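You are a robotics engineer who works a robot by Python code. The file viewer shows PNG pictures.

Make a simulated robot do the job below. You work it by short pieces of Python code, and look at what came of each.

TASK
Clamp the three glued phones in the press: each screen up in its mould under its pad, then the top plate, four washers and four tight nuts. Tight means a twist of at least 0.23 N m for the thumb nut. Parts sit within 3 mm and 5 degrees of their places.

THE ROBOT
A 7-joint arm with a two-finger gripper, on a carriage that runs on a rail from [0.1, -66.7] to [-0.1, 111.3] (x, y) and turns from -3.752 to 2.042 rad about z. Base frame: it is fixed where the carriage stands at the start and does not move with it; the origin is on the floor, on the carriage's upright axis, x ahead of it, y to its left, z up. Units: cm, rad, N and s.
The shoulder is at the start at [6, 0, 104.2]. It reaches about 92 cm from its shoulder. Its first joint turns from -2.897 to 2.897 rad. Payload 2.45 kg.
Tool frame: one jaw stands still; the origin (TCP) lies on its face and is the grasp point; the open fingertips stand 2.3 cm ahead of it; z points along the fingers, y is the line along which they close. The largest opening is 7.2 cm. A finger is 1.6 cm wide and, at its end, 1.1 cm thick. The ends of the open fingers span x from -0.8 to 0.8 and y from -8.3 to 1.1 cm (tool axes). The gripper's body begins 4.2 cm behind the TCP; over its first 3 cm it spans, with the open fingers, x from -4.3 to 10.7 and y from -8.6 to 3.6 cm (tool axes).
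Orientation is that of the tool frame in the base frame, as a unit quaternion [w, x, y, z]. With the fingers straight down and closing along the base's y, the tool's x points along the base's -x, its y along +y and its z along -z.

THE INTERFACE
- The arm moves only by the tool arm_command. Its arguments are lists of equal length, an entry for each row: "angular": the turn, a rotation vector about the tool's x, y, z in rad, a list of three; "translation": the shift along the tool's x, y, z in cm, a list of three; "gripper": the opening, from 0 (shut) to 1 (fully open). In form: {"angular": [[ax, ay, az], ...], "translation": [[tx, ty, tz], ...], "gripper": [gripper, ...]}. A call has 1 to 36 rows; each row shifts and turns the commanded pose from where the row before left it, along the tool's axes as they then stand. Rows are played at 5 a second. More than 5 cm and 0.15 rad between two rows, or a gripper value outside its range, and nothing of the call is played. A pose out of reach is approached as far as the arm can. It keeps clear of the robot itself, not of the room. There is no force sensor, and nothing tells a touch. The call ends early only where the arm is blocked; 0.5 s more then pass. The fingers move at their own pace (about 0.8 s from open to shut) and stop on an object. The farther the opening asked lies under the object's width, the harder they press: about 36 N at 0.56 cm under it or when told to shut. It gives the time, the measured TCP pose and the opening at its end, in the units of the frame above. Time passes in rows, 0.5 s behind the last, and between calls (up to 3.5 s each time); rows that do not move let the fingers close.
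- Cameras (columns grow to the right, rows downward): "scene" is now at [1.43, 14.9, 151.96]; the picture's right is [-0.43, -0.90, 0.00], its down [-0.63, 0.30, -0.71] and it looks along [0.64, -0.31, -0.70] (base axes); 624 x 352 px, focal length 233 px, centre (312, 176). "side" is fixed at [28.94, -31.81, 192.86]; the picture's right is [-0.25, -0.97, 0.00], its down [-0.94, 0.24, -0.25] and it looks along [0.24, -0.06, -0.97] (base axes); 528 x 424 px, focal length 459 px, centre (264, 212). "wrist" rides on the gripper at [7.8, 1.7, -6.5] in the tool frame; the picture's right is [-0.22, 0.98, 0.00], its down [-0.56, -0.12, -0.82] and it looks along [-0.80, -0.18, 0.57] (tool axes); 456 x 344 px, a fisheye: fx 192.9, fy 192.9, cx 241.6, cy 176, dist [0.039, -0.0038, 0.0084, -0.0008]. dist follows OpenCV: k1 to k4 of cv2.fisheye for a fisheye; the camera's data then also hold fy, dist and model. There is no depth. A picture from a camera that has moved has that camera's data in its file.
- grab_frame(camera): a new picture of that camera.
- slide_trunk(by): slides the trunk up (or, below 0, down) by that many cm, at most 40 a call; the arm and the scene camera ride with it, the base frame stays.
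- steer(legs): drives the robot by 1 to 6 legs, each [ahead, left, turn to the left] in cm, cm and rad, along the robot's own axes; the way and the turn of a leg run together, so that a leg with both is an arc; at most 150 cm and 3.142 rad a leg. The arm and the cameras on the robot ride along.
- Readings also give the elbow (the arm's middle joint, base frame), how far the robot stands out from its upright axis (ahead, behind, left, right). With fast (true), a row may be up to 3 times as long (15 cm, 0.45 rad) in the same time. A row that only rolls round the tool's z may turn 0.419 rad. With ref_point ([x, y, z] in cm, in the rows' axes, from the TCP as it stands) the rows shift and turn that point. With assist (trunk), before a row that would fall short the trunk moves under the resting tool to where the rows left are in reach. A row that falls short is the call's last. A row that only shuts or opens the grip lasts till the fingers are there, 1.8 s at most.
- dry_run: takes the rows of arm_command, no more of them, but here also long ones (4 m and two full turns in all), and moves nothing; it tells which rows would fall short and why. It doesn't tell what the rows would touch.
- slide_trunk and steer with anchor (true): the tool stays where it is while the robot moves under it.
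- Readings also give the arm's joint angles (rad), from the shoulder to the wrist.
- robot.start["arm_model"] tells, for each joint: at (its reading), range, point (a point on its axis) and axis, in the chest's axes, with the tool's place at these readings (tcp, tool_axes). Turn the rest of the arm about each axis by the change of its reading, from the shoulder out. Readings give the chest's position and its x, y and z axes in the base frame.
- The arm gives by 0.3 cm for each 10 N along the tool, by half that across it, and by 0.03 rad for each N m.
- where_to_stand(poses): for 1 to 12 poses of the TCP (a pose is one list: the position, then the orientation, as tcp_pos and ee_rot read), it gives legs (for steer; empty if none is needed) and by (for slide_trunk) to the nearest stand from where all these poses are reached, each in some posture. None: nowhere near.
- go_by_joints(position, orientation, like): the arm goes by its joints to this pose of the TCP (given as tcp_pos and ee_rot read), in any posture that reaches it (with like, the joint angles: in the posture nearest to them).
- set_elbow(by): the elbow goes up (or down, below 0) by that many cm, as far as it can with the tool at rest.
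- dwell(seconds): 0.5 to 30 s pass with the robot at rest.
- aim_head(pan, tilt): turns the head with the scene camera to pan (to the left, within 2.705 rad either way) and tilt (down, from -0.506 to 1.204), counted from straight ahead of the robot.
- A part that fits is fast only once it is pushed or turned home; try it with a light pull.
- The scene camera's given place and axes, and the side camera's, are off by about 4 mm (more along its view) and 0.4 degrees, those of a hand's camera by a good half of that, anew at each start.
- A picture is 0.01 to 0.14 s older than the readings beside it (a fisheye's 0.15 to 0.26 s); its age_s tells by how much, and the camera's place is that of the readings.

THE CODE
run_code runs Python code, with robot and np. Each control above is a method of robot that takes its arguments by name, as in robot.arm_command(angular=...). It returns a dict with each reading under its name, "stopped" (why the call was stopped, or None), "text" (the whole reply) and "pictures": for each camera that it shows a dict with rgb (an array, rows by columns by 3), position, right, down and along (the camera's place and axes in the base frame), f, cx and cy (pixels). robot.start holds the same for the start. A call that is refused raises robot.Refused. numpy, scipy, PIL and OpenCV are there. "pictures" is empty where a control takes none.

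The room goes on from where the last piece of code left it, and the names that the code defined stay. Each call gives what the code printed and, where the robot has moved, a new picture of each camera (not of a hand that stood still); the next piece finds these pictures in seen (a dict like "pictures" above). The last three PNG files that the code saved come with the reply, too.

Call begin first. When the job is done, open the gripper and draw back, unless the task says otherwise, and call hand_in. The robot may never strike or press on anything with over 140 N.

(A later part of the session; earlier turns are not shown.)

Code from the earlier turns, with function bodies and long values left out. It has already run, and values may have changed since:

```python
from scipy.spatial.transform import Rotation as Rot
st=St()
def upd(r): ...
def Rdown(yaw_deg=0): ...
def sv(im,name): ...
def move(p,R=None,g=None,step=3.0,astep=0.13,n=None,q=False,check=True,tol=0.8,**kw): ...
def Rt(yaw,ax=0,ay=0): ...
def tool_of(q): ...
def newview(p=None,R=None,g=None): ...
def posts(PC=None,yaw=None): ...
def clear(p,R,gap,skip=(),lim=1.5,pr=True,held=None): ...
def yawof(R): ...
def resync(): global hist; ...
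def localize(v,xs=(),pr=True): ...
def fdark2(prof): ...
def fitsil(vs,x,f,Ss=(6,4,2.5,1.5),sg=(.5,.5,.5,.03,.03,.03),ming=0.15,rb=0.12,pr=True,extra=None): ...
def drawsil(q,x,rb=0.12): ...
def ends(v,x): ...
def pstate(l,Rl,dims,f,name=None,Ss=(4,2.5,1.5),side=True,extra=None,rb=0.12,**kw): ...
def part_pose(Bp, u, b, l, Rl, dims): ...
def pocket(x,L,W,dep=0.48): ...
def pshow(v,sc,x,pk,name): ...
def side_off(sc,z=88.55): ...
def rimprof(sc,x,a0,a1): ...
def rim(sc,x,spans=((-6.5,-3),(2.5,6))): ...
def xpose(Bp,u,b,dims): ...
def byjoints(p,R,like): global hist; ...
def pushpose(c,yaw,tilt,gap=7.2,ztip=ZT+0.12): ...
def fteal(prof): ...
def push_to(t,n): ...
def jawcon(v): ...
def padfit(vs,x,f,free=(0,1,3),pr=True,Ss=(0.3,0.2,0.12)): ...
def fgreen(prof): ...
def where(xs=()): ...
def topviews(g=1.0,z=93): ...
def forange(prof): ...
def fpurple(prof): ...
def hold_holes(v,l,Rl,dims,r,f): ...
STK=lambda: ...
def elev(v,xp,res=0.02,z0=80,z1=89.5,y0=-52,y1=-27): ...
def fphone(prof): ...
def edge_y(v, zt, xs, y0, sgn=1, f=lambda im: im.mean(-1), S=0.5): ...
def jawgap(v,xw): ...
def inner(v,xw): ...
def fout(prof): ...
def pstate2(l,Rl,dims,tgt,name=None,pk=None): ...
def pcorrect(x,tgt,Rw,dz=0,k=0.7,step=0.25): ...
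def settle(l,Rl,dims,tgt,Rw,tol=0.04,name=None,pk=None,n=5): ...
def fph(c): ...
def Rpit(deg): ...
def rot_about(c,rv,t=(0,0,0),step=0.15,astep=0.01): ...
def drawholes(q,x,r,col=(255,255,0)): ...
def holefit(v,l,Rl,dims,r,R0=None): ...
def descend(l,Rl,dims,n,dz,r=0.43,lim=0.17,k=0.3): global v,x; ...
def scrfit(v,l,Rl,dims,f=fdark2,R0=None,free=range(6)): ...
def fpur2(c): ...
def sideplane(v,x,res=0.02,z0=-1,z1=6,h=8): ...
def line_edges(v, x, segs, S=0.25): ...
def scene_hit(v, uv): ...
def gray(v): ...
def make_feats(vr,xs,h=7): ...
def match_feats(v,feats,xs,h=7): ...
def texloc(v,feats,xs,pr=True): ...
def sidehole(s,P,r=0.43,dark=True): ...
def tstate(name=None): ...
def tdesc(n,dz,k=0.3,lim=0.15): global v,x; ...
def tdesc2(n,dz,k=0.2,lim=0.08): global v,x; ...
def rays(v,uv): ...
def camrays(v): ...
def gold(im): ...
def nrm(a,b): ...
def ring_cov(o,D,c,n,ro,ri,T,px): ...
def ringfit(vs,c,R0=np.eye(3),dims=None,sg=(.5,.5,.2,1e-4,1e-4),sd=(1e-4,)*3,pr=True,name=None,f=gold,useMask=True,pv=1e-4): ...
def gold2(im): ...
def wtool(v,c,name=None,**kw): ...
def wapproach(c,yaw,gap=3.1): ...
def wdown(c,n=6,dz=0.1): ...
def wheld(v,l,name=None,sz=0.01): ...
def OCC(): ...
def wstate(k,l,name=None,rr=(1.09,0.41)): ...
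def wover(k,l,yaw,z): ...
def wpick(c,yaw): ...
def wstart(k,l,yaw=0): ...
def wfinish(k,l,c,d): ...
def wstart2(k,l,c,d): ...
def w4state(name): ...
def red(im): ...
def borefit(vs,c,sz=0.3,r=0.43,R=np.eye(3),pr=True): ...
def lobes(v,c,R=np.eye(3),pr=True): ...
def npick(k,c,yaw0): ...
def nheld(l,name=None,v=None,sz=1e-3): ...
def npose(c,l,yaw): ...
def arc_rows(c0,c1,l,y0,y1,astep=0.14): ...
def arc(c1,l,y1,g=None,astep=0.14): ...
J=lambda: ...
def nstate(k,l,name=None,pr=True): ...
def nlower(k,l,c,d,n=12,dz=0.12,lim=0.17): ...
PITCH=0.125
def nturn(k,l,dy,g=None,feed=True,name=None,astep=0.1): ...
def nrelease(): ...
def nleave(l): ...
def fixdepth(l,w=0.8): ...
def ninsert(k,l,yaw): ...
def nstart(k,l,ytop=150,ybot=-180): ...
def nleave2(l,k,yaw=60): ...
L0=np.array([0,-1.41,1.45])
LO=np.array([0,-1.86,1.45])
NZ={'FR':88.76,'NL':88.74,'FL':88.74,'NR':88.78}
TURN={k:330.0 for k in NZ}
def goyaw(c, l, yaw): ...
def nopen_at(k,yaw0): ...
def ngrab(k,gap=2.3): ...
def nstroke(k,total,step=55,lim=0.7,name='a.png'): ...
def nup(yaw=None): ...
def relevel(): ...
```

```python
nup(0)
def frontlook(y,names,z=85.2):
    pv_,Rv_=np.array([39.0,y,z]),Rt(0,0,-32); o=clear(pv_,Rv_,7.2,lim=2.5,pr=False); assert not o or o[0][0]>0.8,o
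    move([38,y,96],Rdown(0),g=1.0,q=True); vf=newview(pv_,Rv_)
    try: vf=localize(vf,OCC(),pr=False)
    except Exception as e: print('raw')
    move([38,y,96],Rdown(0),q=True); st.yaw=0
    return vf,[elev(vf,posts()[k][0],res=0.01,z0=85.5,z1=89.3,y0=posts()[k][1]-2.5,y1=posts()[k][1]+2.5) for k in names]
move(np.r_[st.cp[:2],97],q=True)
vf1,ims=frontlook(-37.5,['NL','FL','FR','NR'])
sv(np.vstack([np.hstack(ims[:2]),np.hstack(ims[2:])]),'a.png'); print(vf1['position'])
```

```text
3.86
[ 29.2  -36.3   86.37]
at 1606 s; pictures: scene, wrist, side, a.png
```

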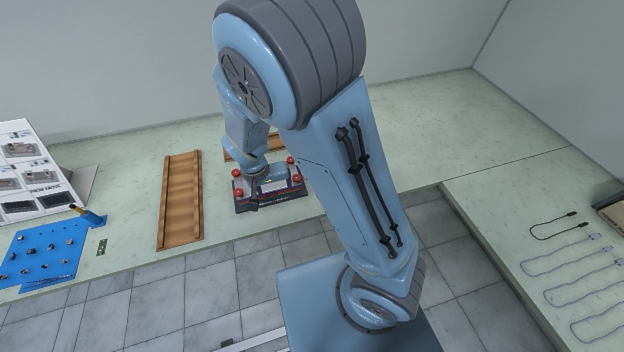

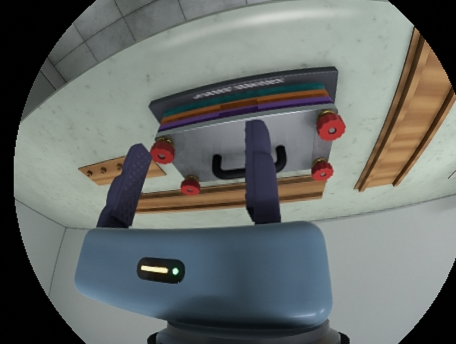

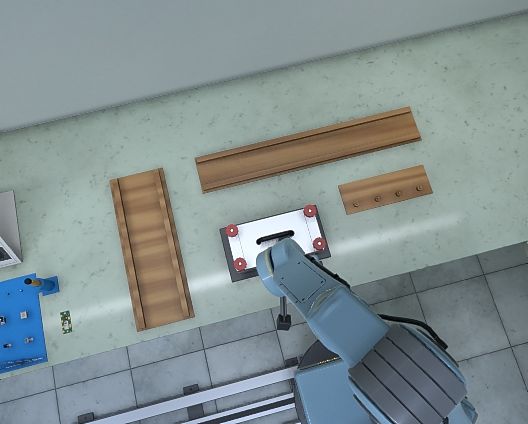

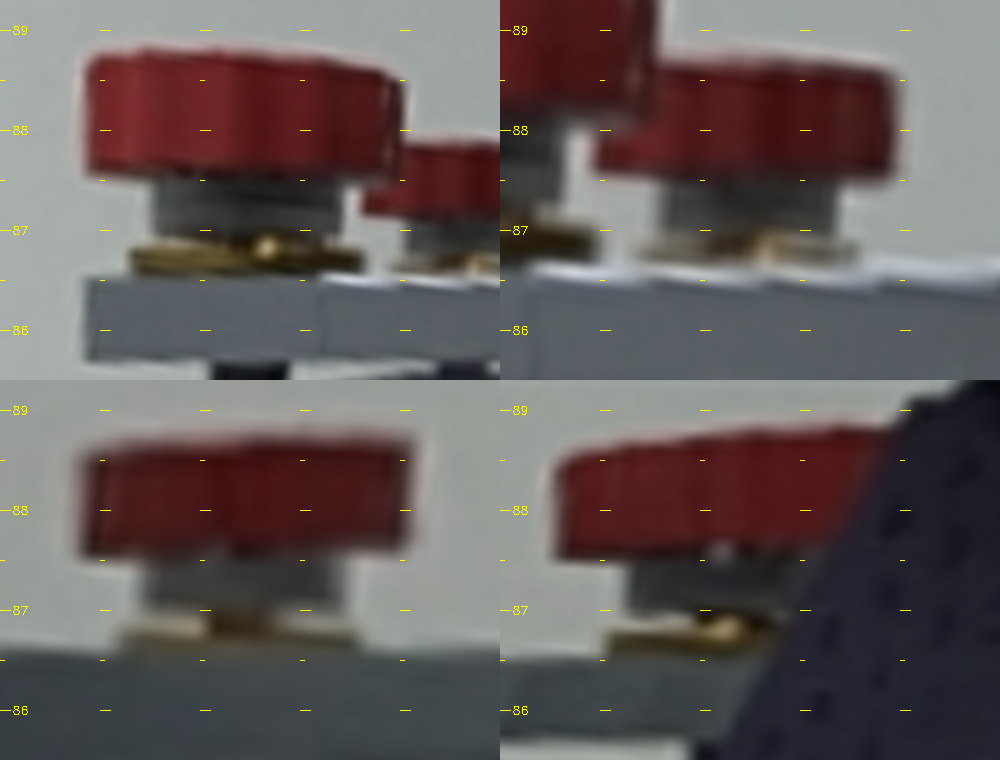

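```python
def handphase(v):
    p,R=tool_of(v); return lobes(v,p+R@L0,R@np.diag([1.,-1,-1]),pr=False)
def wrap(a,P=360): return (a+P/2)%P-P/2
def nfeel(k,total,step=12,lim=0.65,slip=5,astep=0.07,keep=None):
    v,c,d=nstate(k,L0,pr=False); ph0=handphase(v); done=0; log=[]
    while done<total-1e-6:
        s=min(step,total-done); cc=st.cp+st.cR@L0; arc(cc+[0,0,-PITCH*s/360],L0,st.yaw-s,astep=astep); done+=s; TURN[k]+=s; NZ[k]-=PITCH*s/360
        v,c,d=nstate(k,L0,'a.png',pr=False); dy=wrap(yawof(tool_of(v)[1])-st.yaw); ph=wrap(handphase(v)-ph0,30)
        print(f'turn {TURN[k]:.0f} yaw {st.yaw:.0f} lag {dy:.2f} read {wrap(yawof(st.R)-st.yaw):.2f} inhand {ph:.1f} gap {v["gap"]} z {c[2]:.2f} d {d.round(2)} ez {(c-(st.cp+st.cR@L0))[2]:.2f}')
        if dy>lim or abs(ph)>slip: print('STIFF'); return True
    return False
nopen_at('NL',120); v=ngrab('NL',2.62); nfeel('NL',280)
```

```text
lobes r 1.43 off [ 0.06 -0.13] amp 0.018 phase -14.1 n 73
   raw nut-post [0.06 0.08] top z 88.6 act-cmd [ 0.21 -0.28  0.1 ] dyaw -0.02 tilt [ 0. -0.] gap 3.83
gap 2.9
   raw nut-post [-0.02 -0.01] top z 88.69 act-cmd [ 0.19 -0.3   0.17] dyaw 0.13 tilt [0. 0.] gap 2.9
turn 672 yaw 109 lag 0.42 read 0.37 inhand -0.2 gap 2.9 z 88.73 d [-0.02  0.01] ez 0.21
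turn 684 yaw 97 lag 0.20 read 0.12 inhand -1.1 gap 2.9 z 88.71 d [-0. -0.] ez 0.20
turn 696 yaw 85 lag 0.28 read 0.21 inhand -0.3 gap 2.9 z 88.65 d [-0.03  0.05] ez 0.14
turn 708 yaw 73 lag 0.00 read -0.00 inhand -1.5 gap 2.9 z 88.59 d [-0.02  0.08] ez 0.08
turn 720 yaw 61 lag 0.28 read 0.24 inhand -1.4 gap 2.9 z 88.69 d [-0.02  0.02] ez 0.19
turn 732 yaw 49 lag 0.23 read 0.18 inhand -1.3 gap 2.9 z 88.62 d [0.   0.05] ez 0.12
turn 744 yaw 37 lag 0.08 read 0.13 inhand -0.5 gap 2.9 z 88.70 d [-0.02  0.03] ez 0.21
turn 756 yaw 25 lag 0.43 read 0.45 inhand -0.5 gap 2.9 z 88.66 d [-0.01  0.03] ez 0.18
turn 768 yaw 13 lag 0.31 read 0.25 inhand 1.2 gap 2.9 z 88.60 d [0.01 0.03] ez 0.12
turn 780 yaw 1 lag 0.07 read 0.18 inhand 0.2 gap 2.9 z 88.59 d [0.01 0.01] ez 0.11
turn 792 yaw -11 lag 0.15 read 0.13 inhand 0.8 gap 2.9 z 88.64 d [-0.01  0.03] ez 0.17
turn 804 yaw -23 lag 0.08 read -0.03 inhand 1.7 gap 2.9 z 88.61 d [-0.01  0.02] ez 0.14
turn 816 yaw -35 lag 0.36 read 0.24 inhand 0.8 gap 2.9 z 88.61 d [-0.02  0.01] ez 0.14
turn 828 yaw -47 lag 0.32 read 0.23 inhand 2.3 gap 2.9 z 88.59 d [0.01 0.01] ez 0.13
turn 840 yaw -59 lag 0.22 read 0.23 inhand 2.1 gap 2.9 z 88.58 d [0.   0.01] ez 0.12
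turn 852 yaw -71 lag -0.02 read -0.04 inhand 1.8 gap 2.9 z 88.59 d [-0.02  0.01] ez 0.13
turn 864 yaw -83 lag 0.03 read -0.04 inhand 2.0 gap 2.9 z 88.59 d [-0.02  0.02] ez 0.14
turn 876 yaw -95 lag 0.13 read 0.05 inhand 2.3 gap 2.9 z 88.57 d [-0.02  0.02] ez 0.13
turn 888 yaw -107 lag 0.17 read 0.16 inhand 1.8 gap 2.9 z 88.58 d [-0.02  0.01] ez 0.13
turn 900 yaw -119 lag 0.24 read 0.23 inhand 2.4 gap 2.9 z 88.57 d [-0.01  0.01] ez 0.13
turn 912 yaw -131 lag 0.22 read 0.18 inhand 1.8 gap 2.9 z 88.66 d [-0.01  0.02] ez 0.23
turn 924 yaw -143 lag -0.02 read -0.01 inhand 4.3 gap 2.9 z 88.61 d [-0.02 -0.  ] ez 0.18
turn 936 yaw -155 lag -0.16 read -0.14 inhand 3.3 gap 2.9 z 88.59 d [-0.02  0.  ] ez 0.16
turn 940 yaw -159 lag 0.11 read 0.02 inhand 2.7 gap 2.9 z 88.62 d [-0.03  0.  ] ez 0.20
at 1652 s; pictures: scene, wrist, side, a.png
```

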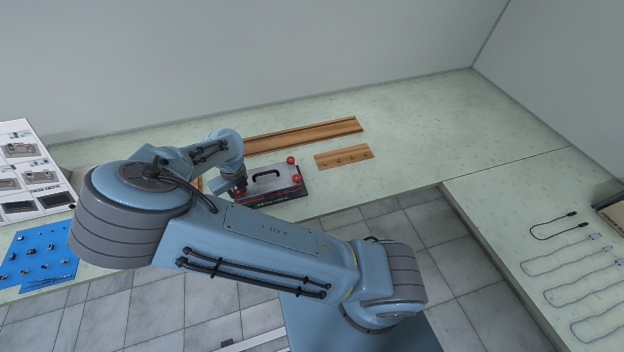

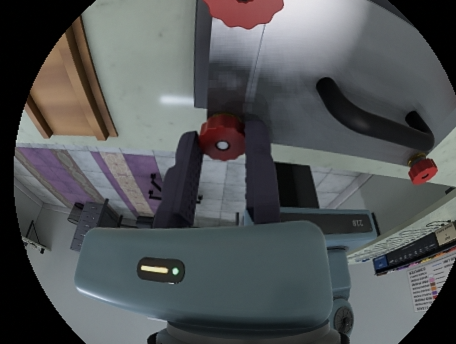

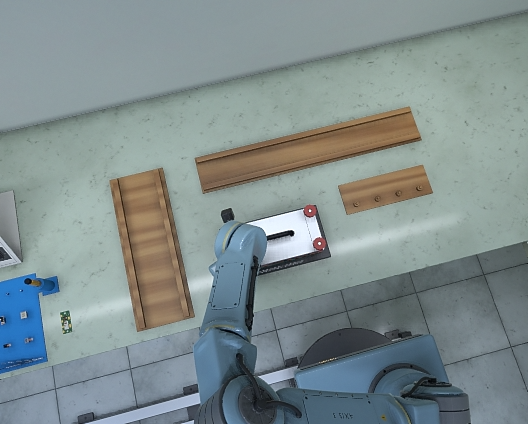

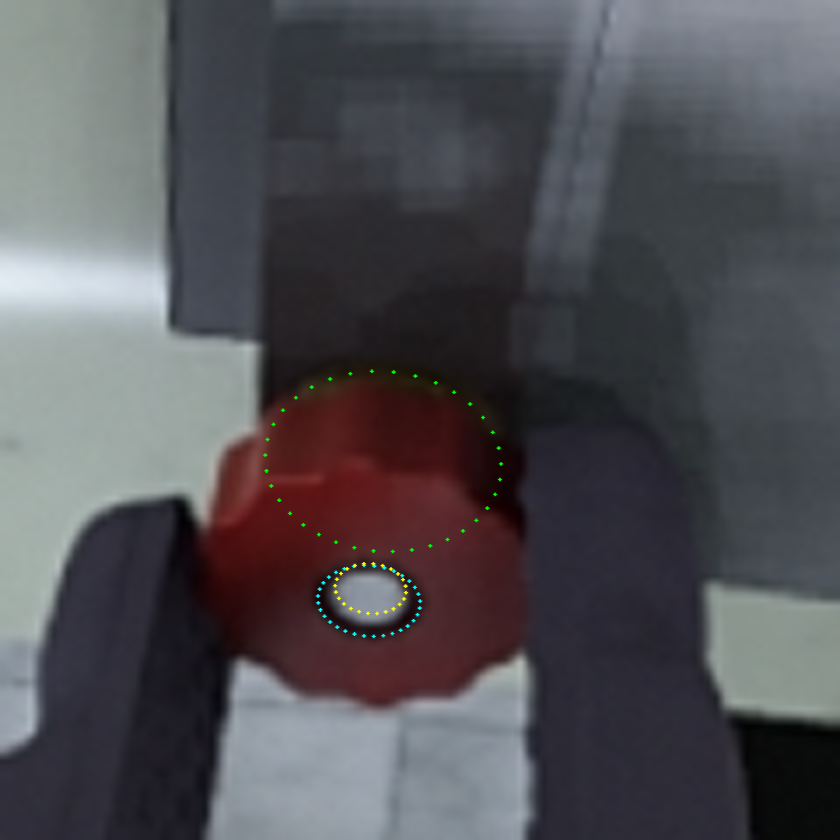

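```python
nup(0); move(np.r_[st.cp[:2],97],q=True)
vf2,ims=frontlook(-37.5,['NL','FL','FR','NR'],85.55)
sv(np.vstack([np.hstack(ims[:2]),np.hstack(ims[2:])]),'a.png'); print(vf2['position'])
sv(np.vstack([elev(vf1,42.67,z1=90),elev(vf2,42.67,z1=90)]),'b.png')
```

```text
3.87
[ 29.33 -36.17  87.03]
at 1665 s; pictures: scene, wrist, side, a.png, b.png
```

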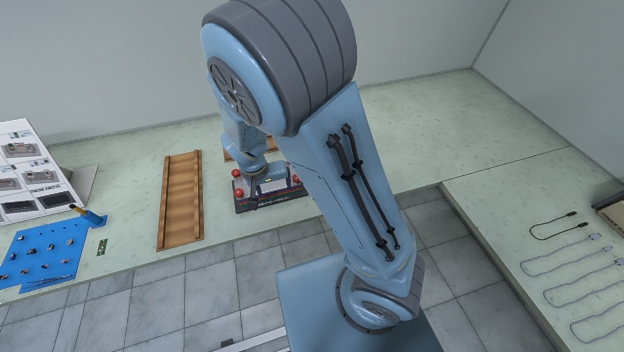

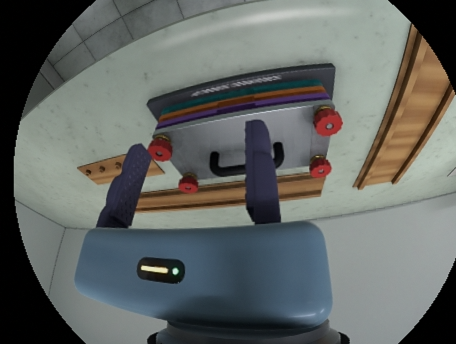

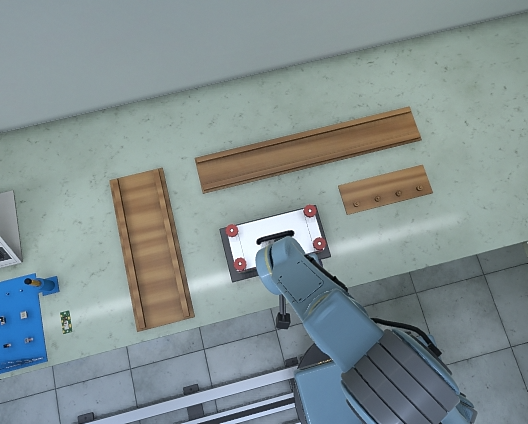

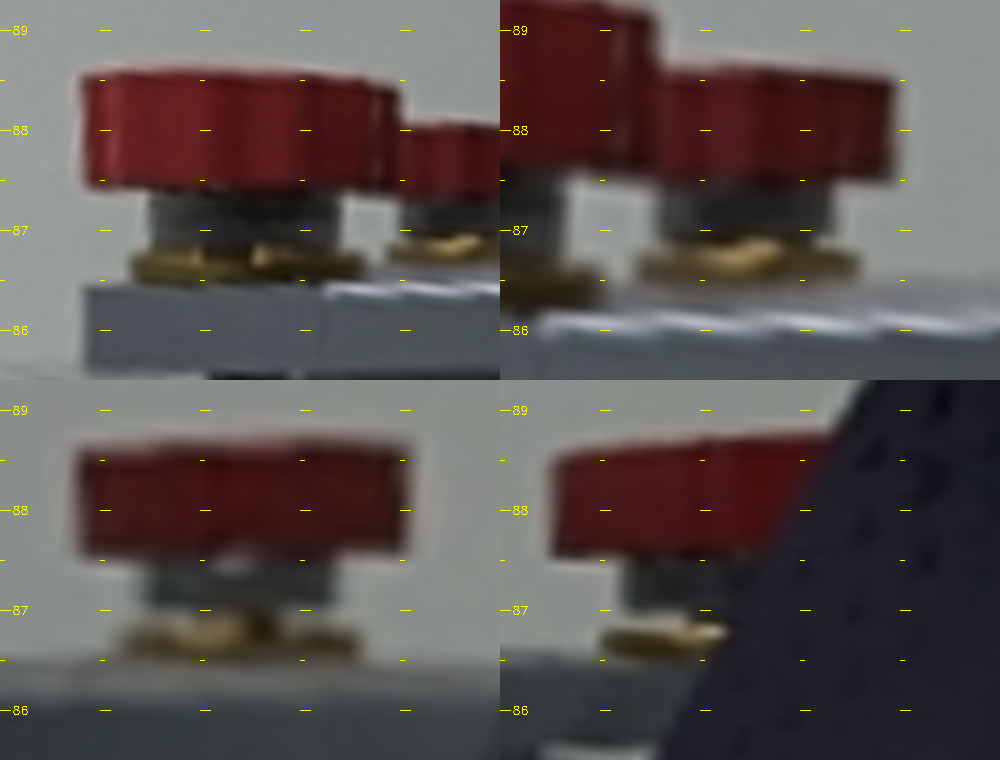

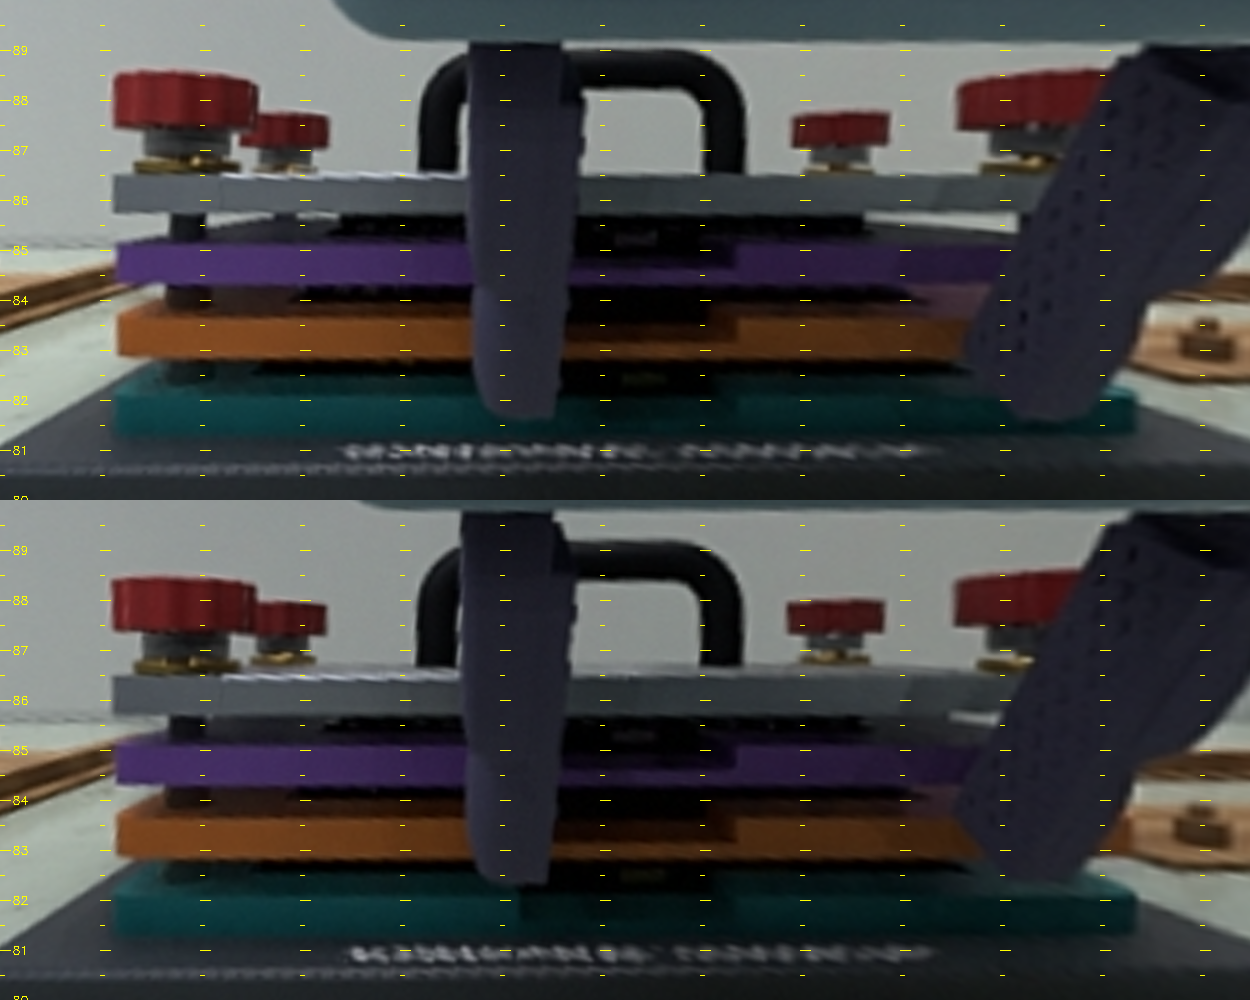

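```python
NZ['NL']=88.55
def recentre():
    v=newview(); p,R=tool_of(v); st.cp=st.cp+(p-st.cp)*0.8
recentre()
nopen_at('FR',130); v=ngrab('FR',2.62); nfeel('FR',280,step=20,slip=6)
```

```text
lobes r 1.473 off [ 0.01 -0.03] amp 0.05 phase -14.0 n 80
   loc nut-post [0.02 0.02] top z 88.62 act-cmd [ 0.08 -0.05 -0.05] dyaw 0.33 tilt [ 0. -0.] gap 3.88
gap 2.89
   loc nut-post [-0.01  0.01] top z 88.54 act-cmd [ 0.07 -0.05 -0.16] dyaw 0.44 tilt [ 0. -0.] gap 2.89
turn 680 yaw 101 lag 0.28 read 0.30 inhand -0.2 gap 2.89 z 88.57 d [-0.01 -0.01] ez -0.12
turn 700 yaw 81 lag 0.31 read 0.35 inhand -2.1 gap 2.89 z 88.51 d [-0.    0.01] ez -0.17
turn 720 yaw 61 lag 0.00 read -0.06 inhand -0.2 gap 2.89 z 88.51 d [-0.    0.01] ez -0.17
turn 740 yaw 41 lag 0.04 read -0.02 inhand -0.8 gap 2.89 z 88.53 d [-0.    0.01] ez -0.14
turn 760 yaw 21 lag 0.25 read 0.25 inhand 0.1 gap 2.89 z 88.58 d [0.01 0.03] ez -0.08
turn 780 yaw 1 lag 0.36 read 0.30 inhand -2.2 gap 2.89 z 88.45 d [0.04 0.09] ez -0.21
turn 800 yaw -19 lag 0.24 read 0.16 inhand -1.4 gap 2.89 z 88.45 d [0.05 0.03] ez -0.20
turn 820 yaw -39 lag 0.35 read 0.37 inhand -2.1 gap 2.89 z 88.50 d [0.09 0.05] ez -0.14
turn 840 yaw -59 lag -0.00 read 0.04 inhand -0.4 gap 2.89 z 88.49 d [ 0.07 -0.03] ez -0.14
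turn 860 yaw -79 lag 0.43 read 0.39 inhand 2.3 gap 2.89 z 88.52 d [-0.01  0.01] ez -0.11
turn 880 yaw -99 lag 0.42 read 0.51 inhand -0.4 gap 2.89 z 88.53 d [0.02 0.03] ez -0.10
turn 900 yaw -119 lag -0.02 read 0.04 inhand 1.2 gap 2.89 z 88.46 d [ 0.01 -0.02] ez -0.15
turn 920 yaw -139 lag 0.07 read 0.02 inhand 2.8 gap 2.89 z 88.47 d [ 0.02 -0.02] ez -0.14
turn 940 yaw -159 lag 0.22 read 0.25 inhand 1.5 gap 2.89 z 88.41 d [-0.01 -0.  ] ez -0.19
at 1706 s; pictures: scene, wrist, side, a.png
```

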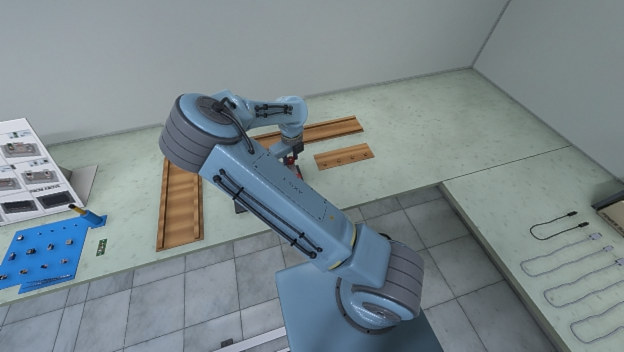

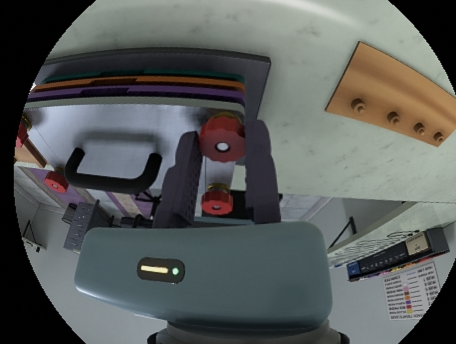

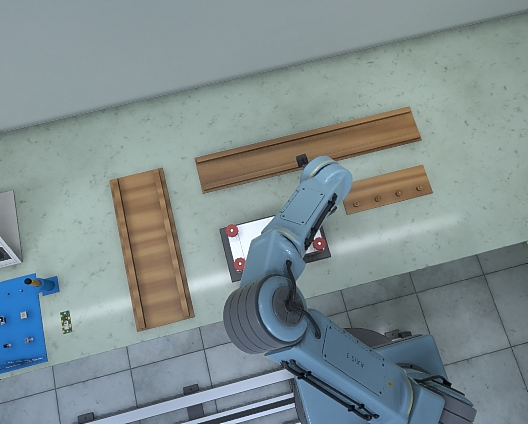

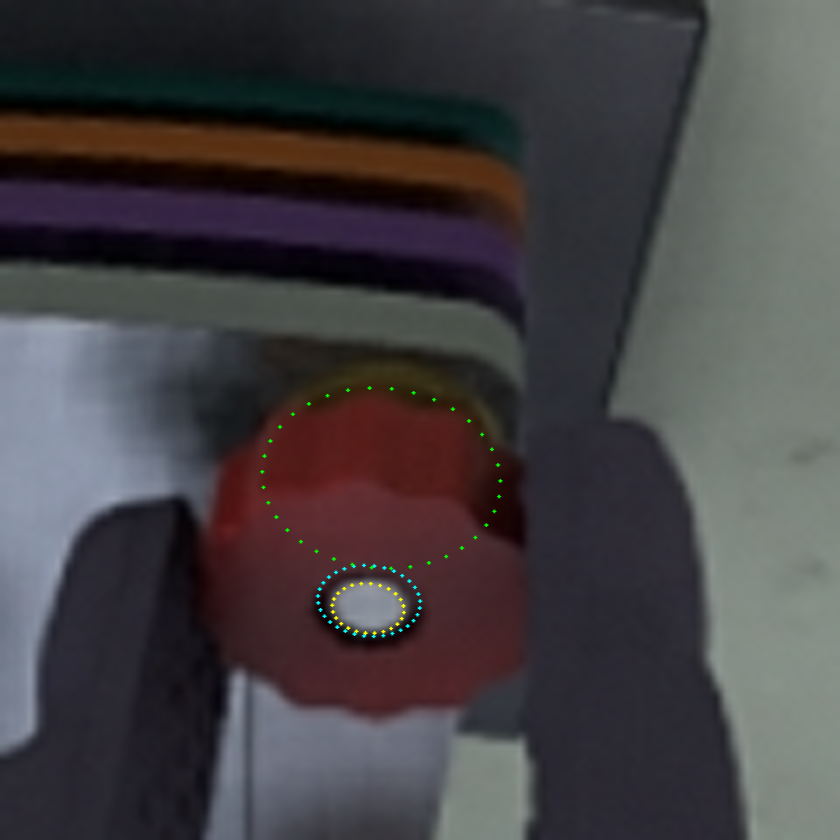

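```python
nup(0); recentre()
nopen_at('FL',130); v=ngrab('FL',2.62); s=nfeel('FL',280,step=20,slip=6)
if not s:
    nup(0); recentre()
    nopen_at('NR',130); v=ngrab('NR',2.62); s=nfeel('NR',280,step=20,slip=6)
print(J(),st.r['elbow'])
```

```text
3.88
   lobes r 1.511 off [ 0.04 -0.09] amp 0.03 phase -11.2 n 75
   loc nut-post [0.11 0.08] top z 88.58 act-cmd [ 0.02 -0.02  0.12] dyaw 0.06 tilt [ 0.01 -0.  ] gap 3.88
gap 2.86
   loc nut-post [-0.05  0.02] top z 88.7 act-cmd [-0.03 -0.    0.19] dyaw 0.14 tilt [ 0.01 -0.  ] gap 2.86
turn 680 yaw 104 lag 0.43 read 0.36 inhand -0.4 gap 2.86 z 88.64 d [-0.02 -0.02] ez 0.14
turn 700 yaw 84 lag 0.01 read -0.02 inhand -0.8 gap 2.86 z 88.62 d [0.03 0.06] ez 0.12
turn 720 yaw 64 lag 0.25 read 0.22 inhand -0.6 gap 2.86 z 88.70 d [0.03 0.03] ez 0.21
turn 740 yaw 44 lag 0.28 read 0.26 inhand -1.0 gap 2.86 z 88.62 d [-0.01 -0.01] ez 0.14
turn 760 yaw 24 lag 0.46 read 0.36 inhand -0.6 gap 2.86 z 88.66 d [-0.02  0.04] ez 0.19
turn 780 yaw 4 lag 0.15 read 0.13 inhand -1.4 gap 2.86 z 88.68 d [-0.02  0.02] ez 0.22
turn 800 yaw -16 lag 0.40 read 0.25 inhand -0.6 gap 2.86 z 88.61 d [0.02 0.05] ez 0.15
turn 820 yaw -36 lag 0.19 read 0.21 inhand -0.6 gap 2.86 z 88.65 d [-0.01  0.03] ez 0.20
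turn 840 yaw -56 lag 0.26 read 0.26 inhand 1.8 gap 2.86 z 88.63 d [-0.01  0.03] ez 0.19
turn 860 yaw -76 lag -0.01 read 0.11 inhand 0.5 gap 2.86 z 88.59 d [-0.01  0.01] ez 0.15
turn 880 yaw -96 lag 0.26 read 0.30 inhand 1.3 gap 2.86 z 88.61 d [0.   0.02] ez 0.18
turn 900 yaw -116 lag 0.09 read -0.04 inhand 1.9 gap 2.86 z 88.61 d [-0.02  0.02] ez 0.19
turn 920 yaw -136 lag 0.04 read -0.11 inhand 1.7 gap 2.86 z 88.60 d [-0.01 -0.01] ez 0.18
turn 940 yaw -156 lag 0.51 read 0.36 inhand -1.7 gap 2.86 z 88.58 d [-0.02 -0.  ] ez 0.17
3.88
   lobes r 1.471 off [ 0.04 -0.05] amp 0.038 phase -11.3 n 72
   loc nut-post [-0.05 -0.05] top z 88.53 act-cmd [ 0.03 -0.03 -0.16] dyaw -0.03 tilt [ 0. -0.] gap 3.88
gap 2.9
   loc nut-post [-0.04  0.03] top z 88.71 act-cmd [-0.01 -0.   -0.11] dyaw -0.02 tilt [ 0. -0.] gap 2.9
turn 680 yaw 104 lag 0.07 read 0.12 inhand 1.4 gap 2.9 z 88.66 d [-0.01  0.07] ez -0.16
turn 700 yaw 84 lag 0.12 read -0.02 inhand 1.4 gap 2.9 z 88.68 d [-0.02  0.02] ez -0.13
turn 720 yaw 64 lag 0.35 read 0.22 inhand 0.3 gap 2.9 z 88.69 d [0.   0.02] ez -0.11
turn 740 yaw 44 lag 0.31 read 0.37 inhand -1.2 gap 2.9 z 88.65 d [0.03 0.06] ez -0.14
turn 760 yaw 24 lag 0.30 read 0.23 inhand -1.0 gap 2.9 z 88.67 d [0.04 0.04] ez -0.12
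turn 780 yaw 4 lag 0.01 read -0.09 inhand -0.3 gap 2.9 z 88.64 d [ 0.04 -0.  ] ez -0.14
turn 800 yaw -16 lag 0.10 read 0.03 inhand 0.2 gap 2.9 z 88.62 d [ 0.04 -0.01] ez -0.15
turn 820 yaw -36 lag 0.03 read -0.00 inhand 1.6 gap 2.9 z 88.77 d [-0.01  0.06] ez -0.00
turn 840 yaw -56 lag 0.14 read 0.01 inhand 1.5 gap 2.9 z 88.72 d [0.03 0.01] ez -0.04
turn 860 yaw -76 lag 0.15 read 0.12 inhand 1.8 gap 2.9 z 88.65 d [0.09 0.  ] ez -0.10
turn 880 yaw -96 lag 0.13 read 0.14 inhand 1.0 gap 2.9 z 88.64 d [0.06 0.01] ez -0.10
turn 900 yaw -116 lag -0.07 read -0.09 inhand 1.3 gap 2.9 z 88.74 d [ 0.   -0.05] ez -0.01
turn 920 yaw -136 lag -0.16 read -0.21 inhand 2.8 gap 2.9 z 88.59 d [ 0.12 -0.  ] ez -0.14
turn 940 yaw -156 lag 0.04 read 0.01 inhand 1.2 gap 2.9 z 88.64 d [ 0.09 -0.  ] ez -0.09
[-1.01, 0.92, -1.17, 2.24, 0.94, 1.05, 1.49] [26.82, -31.03, 127.29]
at 1800 s; pictures: scene, wrist, side, a.png
```

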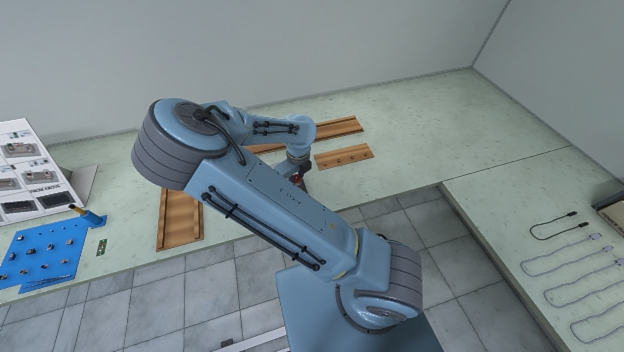

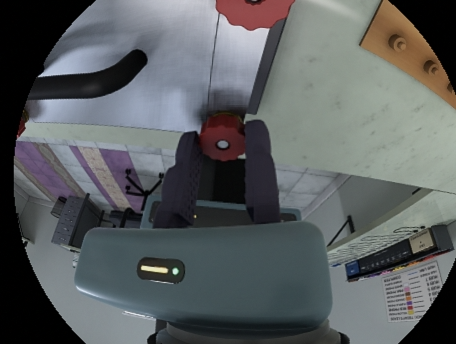

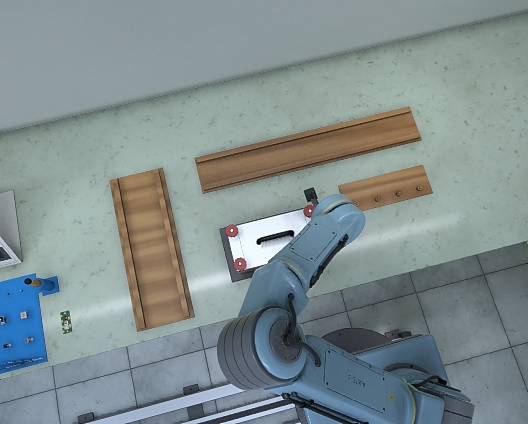

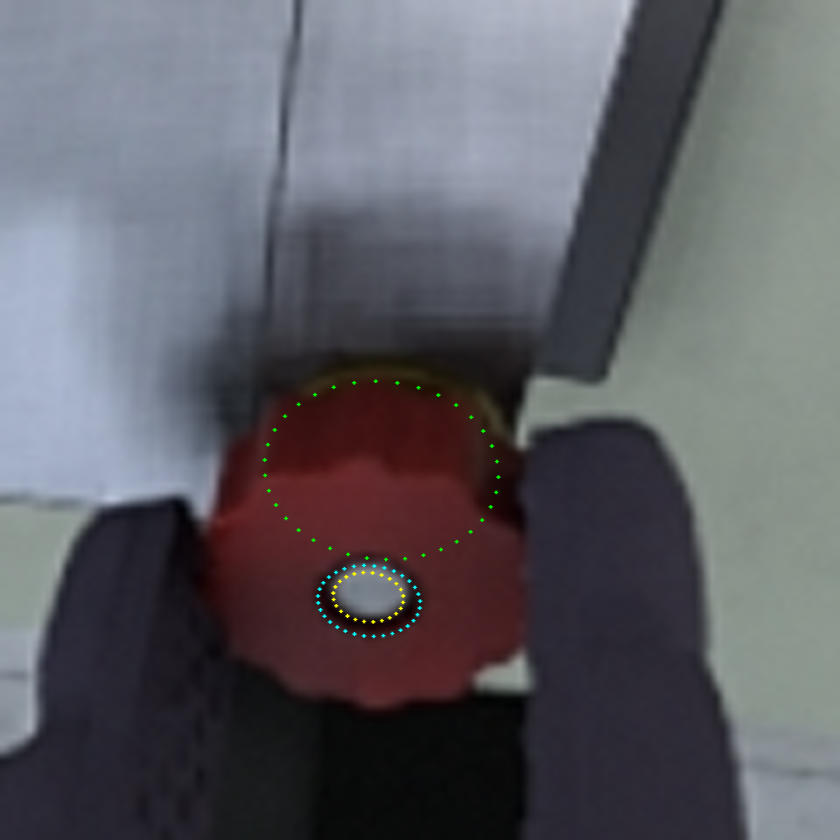

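```python
for k in NZ: NZ[k]=88.55
nup(0); recentre()
nopen_at('NR',90); v=ngrab('NR',2.62); s=nfeel('NR',120,step=10,slip=5)
```

```text
3.88
   lobes r 1.446 off [ 0.02 -0.03] amp 0.044 phase 8.3 n 76
   loc nut-post [ 0.06 -0.09] top z 88.56 act-cmd [-0.02 -0.04 -0.1 ] dyaw 0.18 tilt [ 0.01 -0.01] gap 3.88
gap 2.88
   loc nut-post [0.   0.09] top z 88.59 act-cmd [-0.02  0.05 -0.06] dyaw 0.19 tilt [ 0.01 -0.  ] gap 2.88
turn 950 yaw 73 lag 0.31 read 0.18 inhand 0.9 gap 2.88 z 88.56 d [0.   0.08] ez -0.08
turn 960 yaw 63 lag 0.08 read -0.15 inhand 0.4 gap 2.88 z 88.57 d [0.04 0.08] ez -0.08
turn 970 yaw 53 lag 0.07 read -0.01 inhand -0.3 gap 2.88 z 88.52 d [0.08 0.08] ez -0.12
turn 980 yaw 43 lag 0.22 read 0.08 inhand -0.5 gap 2.88 z 88.53 d [0.09 0.1 ] ez -0.11
turn 990 yaw 33 lag -0.08 read -0.14 inhand -0.5 gap 2.88 z 88.53 d [0.08 0.07] ez -0.11
turn 1000 yaw 23 lag 0.01 read -0.06 inhand -0.9 gap 2.88 z 88.52 d [0.11 0.04] ez -0.11
turn 1010 yaw 13 lag 0.08 read 0.20 inhand -0.2 gap 2.88 z 88.52 d [0.1  0.03] ez -0.11
turn 1020 yaw 3 lag 0.08 read 0.08 inhand -0.4 gap 2.88 z 88.52 d [0.11 0.02] ez -0.10
turn 1030 yaw -7 lag 0.15 read 0.11 inhand 0.5 gap 2.88 z 88.50 d [ 0.11 -0.02] ez -0.12
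turn 1040 yaw -17 lag 0.15 read 0.08 inhand 0.6 gap 2.88 z 88.53 d [ 0.1  -0.02] ez -0.09
turn 1050 yaw -27 lag 0.39 read 0.41 inhand 1.5 gap 2.88 z 88.52 d [ 0.09 -0.05] ez -0.10
turn 1060 yaw -37 lag 0.11 read 0.14 inhand 2.3 gap 2.88 z 88.57 d [ 0.07 -0.01] ez -0.04
at 1837 s; pictures: scene, wrist, side, a.png
```

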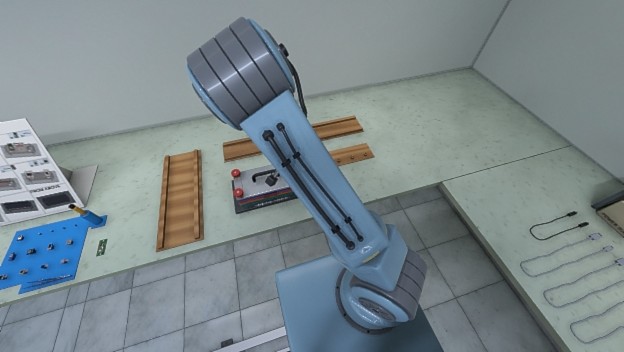

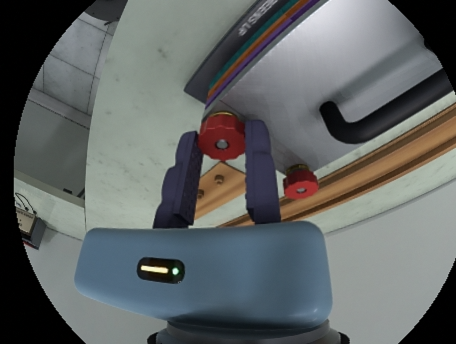

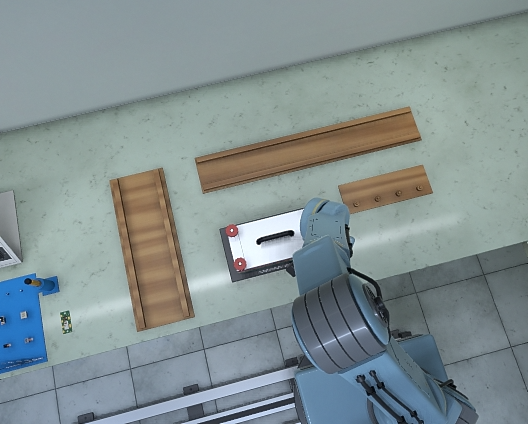

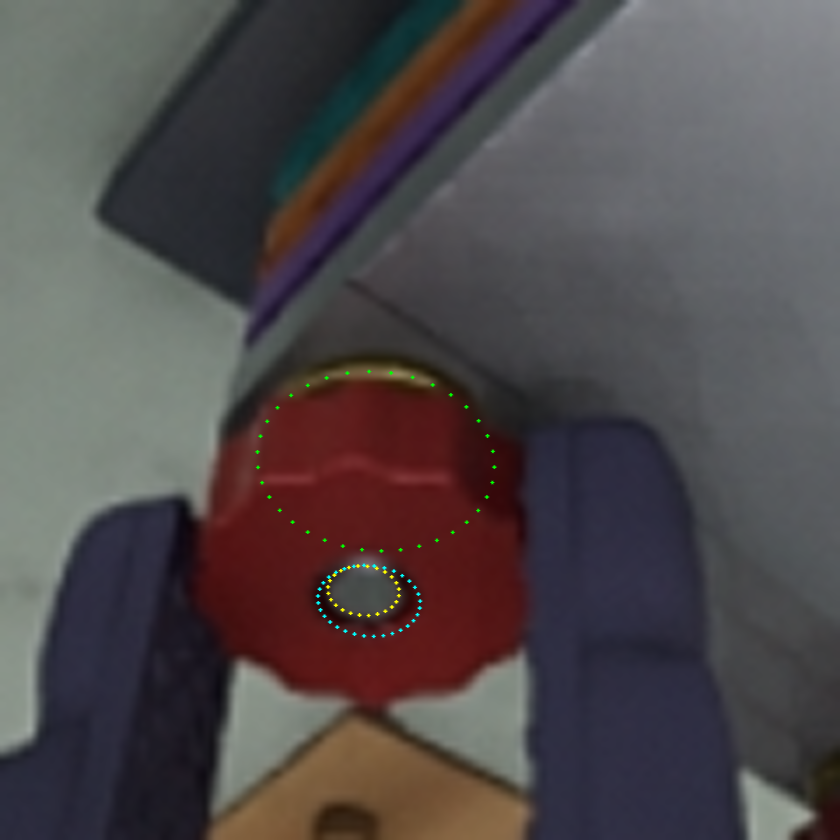

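```python
r=nfeel('NR',120,step=20)
print(r,TURN,NZ)
```

```text
turn 1080 yaw -57 lag 0.39 read 0.30 inhand -0.6 gap 2.88 z 88.47 d [ 0.06 -0.11] ez -0.13
turn 1100 yaw -77 lag 0.17 read 0.25 inhand 0.6 gap 2.88 z 88.49 d [ 0.07 -0.06] ez -0.10
turn 1120 yaw -97 lag 0.21 read 0.11 inhand 1.5 gap 2.88 z 88.45 d [ 0.09 -0.06] ez -0.13
turn 1140 yaw -117 lag 0.46 read 0.51 inhand -0.1 gap 2.88 z 88.50 d [ 0.07 -0.03] ez -0.08
turn 1160 yaw -137 lag 0.37 read 0.45 inhand 0.5 gap 2.88 z 88.54 d [-0.02 -0.08] ez -0.04
turn 1180 yaw -157 lag -0.02 read -0.06 inhand 1.3 gap 2.88 z 88.44 d [ 0.08 -0.03] ez -0.13
False {'FR': 940.0, 'NL': 940.0, 'FL': 940.0, 'NR': 1180.0} {'FR': 88.55, 'NL': 88.55, 'FL': 88.55, 'NR': 88.4666666666666}
at 1848 s; pictures: scene, wrist, side, a.png
```

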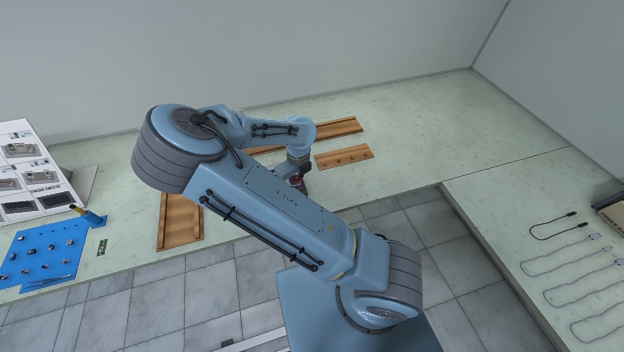

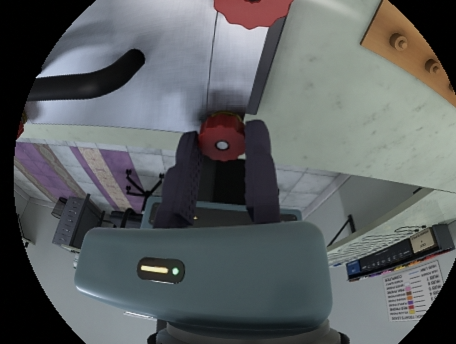

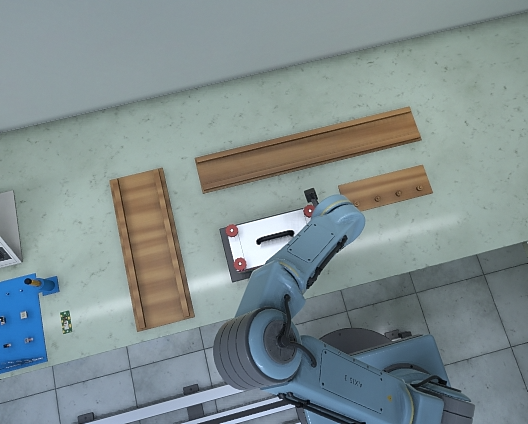

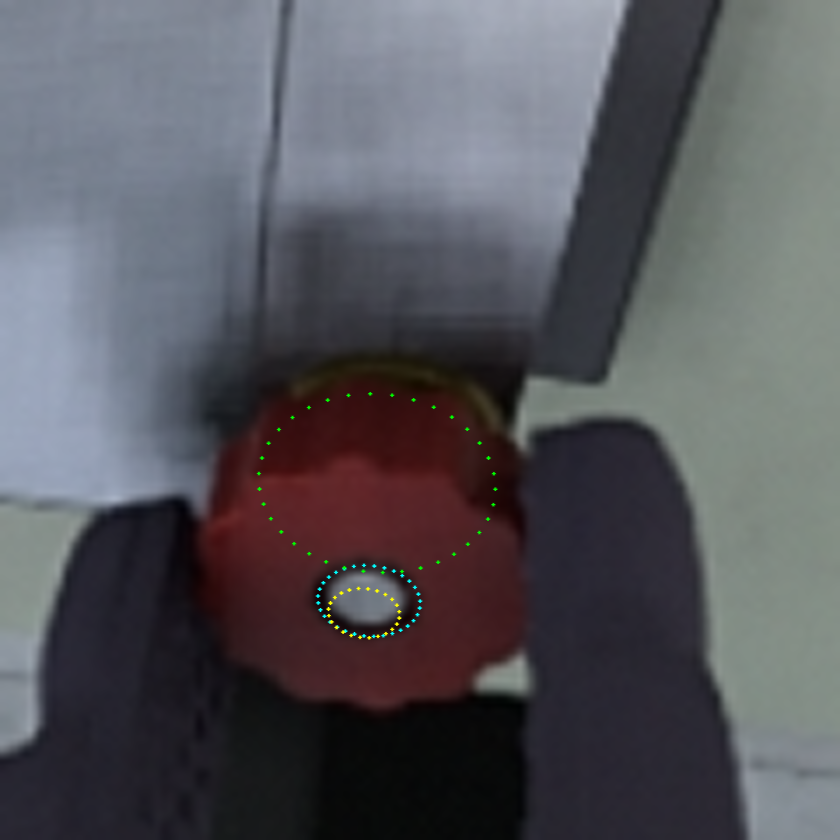

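```python
nup(0); recentre()
nopen_at('FL',70); ngrab('FL',2.62)
r=nfeel('FL',240,step=24); print(r,TURN,NZ); print(J())
```

```text
3.86
   lobes r 1.434 off [-0.09  0.  ] amp 0.045 phase 7.9 n 110
   raw nut-post [-0.05  0.08] top z 88.52 act-cmd [-0.12  0.07  0.21] dyaw 0.06 tilt [ 0.01 -0.  ] gap 3.86
gap 2.89
   raw nut-post [-0.03 -0.09] top z 88.6 act-cmd [-0.16 -0.02  0.26] dyaw 0.21 tilt [ 0.01 -0.01] gap 2.89
turn 964 yaw 59 lag 0.30 read 0.21 inhand -0.4 gap 2.89 z 88.54 d [0.02 0.05] ez 0.21
turn 988 yaw 35 lag 0.51 read 0.50 inhand -0.9 gap 2.89 z 88.54 d [-0.02  0.07] ez 0.21
turn 1012 yaw 11 lag 0.50 read 0.37 inhand -0.8 gap 2.89 z 88.50 d [0.05 0.03] ez 0.18
turn 1036 yaw -13 lag 0.56 read 0.49 inhand -0.6 gap 2.89 z 88.48 d [0.05 0.03] ez 0.17
turn 1060 yaw -37 lag 0.45 read 0.40 inhand -0.9 gap 2.89 z 88.55 d [0.01 0.03] ez 0.25
turn 1084 yaw -61 lag 0.56 read 0.56 inhand 1.9 gap 2.89 z 88.53 d [0.01 0.02] ez 0.24
turn 1108 yaw -85 lag 0.53 read 0.58 inhand 2.7 gap 2.89 z 88.49 d [-0.01  0.  ] ez 0.20
turn 1132 yaw -109 lag 0.62 read 0.52 inhand 3.2 gap 2.89 z 88.51 d [-0.02  0.03] ez 0.24
turn 1156 yaw -133 lag 0.36 read 0.26 inhand 3.4 gap 2.89 z 88.49 d [-0.02  0.01] ez 0.22
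turn 1180 yaw -157 lag 0.26 read 0.19 inhand 4.1 gap 2.89 z 88.50 d [-0.01  0.01] ez 0.23
False {'FR': 940.0, 'NL': 940.0, 'FL': 1180.0, 'NR': 1180.0} {'FR': 88.55, 'NL': 88.55, 'FL': 88.4666666666666, 'NR': 88.4666666666666}
[-1.19, 1.15, -1.2, 1.73, 0.79, 1.38, 1.98]
at 1888 s; pictures: scene, wrist, side, a.png
```

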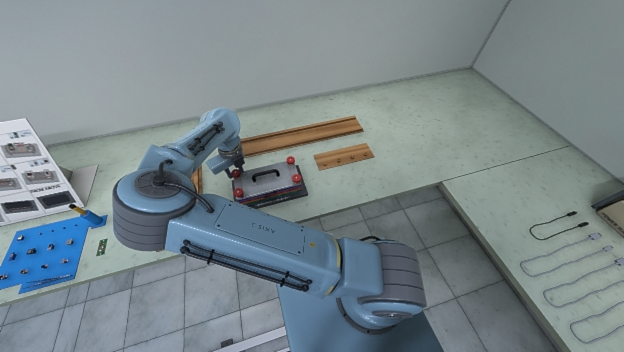

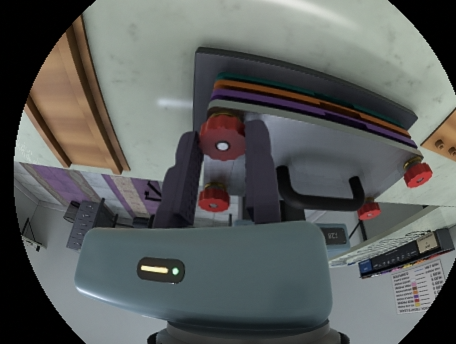

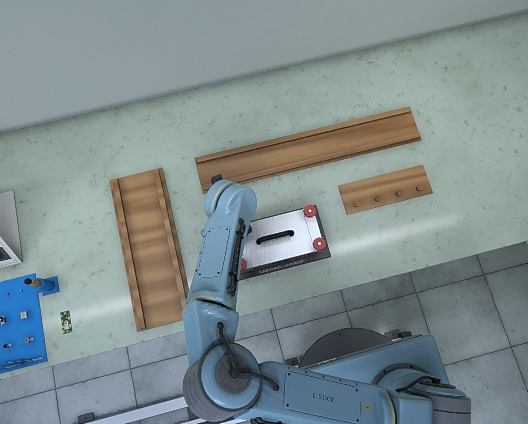

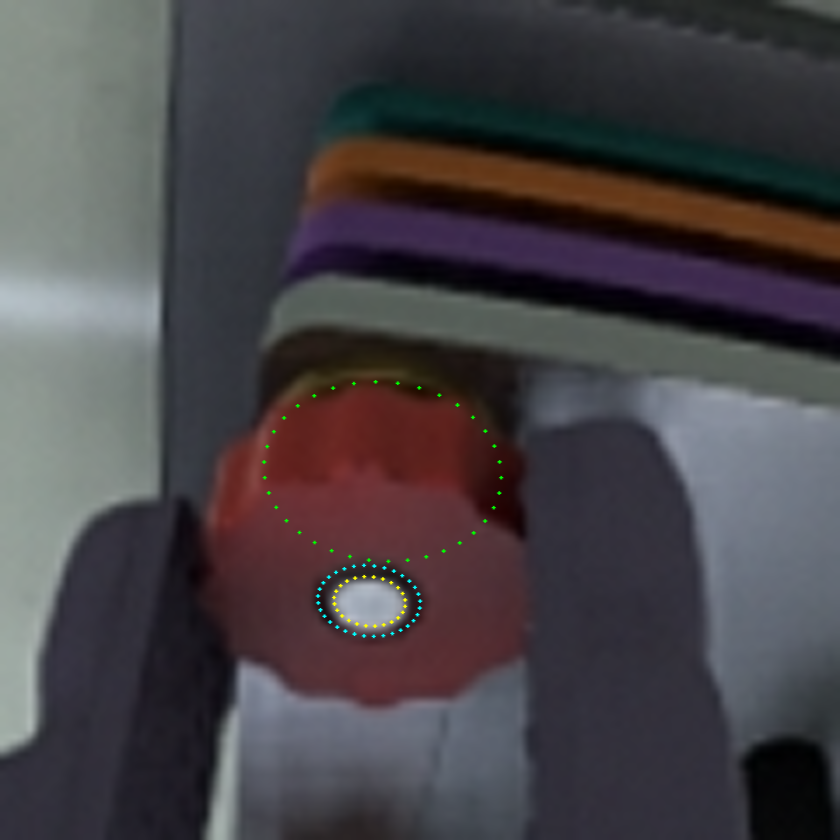

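```python
nup(0); recentre()
nopen_at('NL',90); ngrab('NL',2.62)
r=nfeel('NL',240,step=24); print(r,TURN,NZ); print(J())
```

```text
3.87
   lobes r 1.425 off [-0.02 -0.05] amp 0.047 phase 8.0 n 85
   loc nut-post [-0.02 -0.01] top z 88.65 act-cmd [ 0.12 -0.11  0.09] dyaw 0.37 tilt [ 0.01 -0.  ] gap 3.87
gap 2.88
   loc nut-post [-0.04 -0.02] top z 88.45 act-cmd [ 0.08 -0.13 -0.01] dyaw 0.38 tilt [ 0.01 -0.01] gap 2.88
turn 964 yaw 59 lag 0.28 read 0.15 inhand 0.5 gap 2.88 z 88.41 d [-0.05  0.01] ez -0.04
turn 988 yaw 35 lag -0.18 read -0.28 inhand -0.1 gap 2.88 z 88.44 d [-0.05  0.02] ez -0.01
turn 1012 yaw 11 lag 0.17 read 0.19 inhand 0.2 gap 2.88 z 88.37 d [-0.05  0.02] ez -0.07
turn 1036 yaw -13 lag 0.44 read 0.43 inhand 1.1 gap 2.88 z 88.43 d [-0.04  0.04] ez -0.00
turn 1060 yaw -37 lag 0.20 read 0.19 inhand 1.9 gap 2.88 z 88.40 d [-0.04  0.04] ez -0.02
turn 1084 yaw -61 lag 0.11 read -0.01 inhand 1.2 gap 2.88 z 88.37 d [-0.    0.03] ez -0.05
turn 1108 yaw -85 lag 0.51 read 0.44 inhand 4.0 gap 2.88 z 88.38 d [-0.01  0.03] ez -0.03
turn 1132 yaw -109 lag 0.41 read 0.37 inhand 1.9 gap 2.88 z 88.36 d [-0.    0.03] ez -0.03
turn 1156 yaw -133 lag 0.03 read -0.06 inhand 3.0 gap 2.88 z 88.45 d [0.06 0.02] ez 0.07
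turn 1180 yaw -157 lag 0.14 read 0.13 inhand 3.3 gap 2.88 z 88.36 d [-0.    0.01] ez -0.02
False {'FR': 940.0, 'NL': 1180.0, 'FL': 1180.0, 'NR': 1180.0} {'FR': 88.55, 'NL': 88.4666666666666, 'FL': 88.4666666666666, 'NR': 88.4666666666666}
[-1.36, 1.07, -1.2, 1.99, 0.87, 1.24, 1.97]
at 1928 s; pictures: scene, wrist, side, a.png
```

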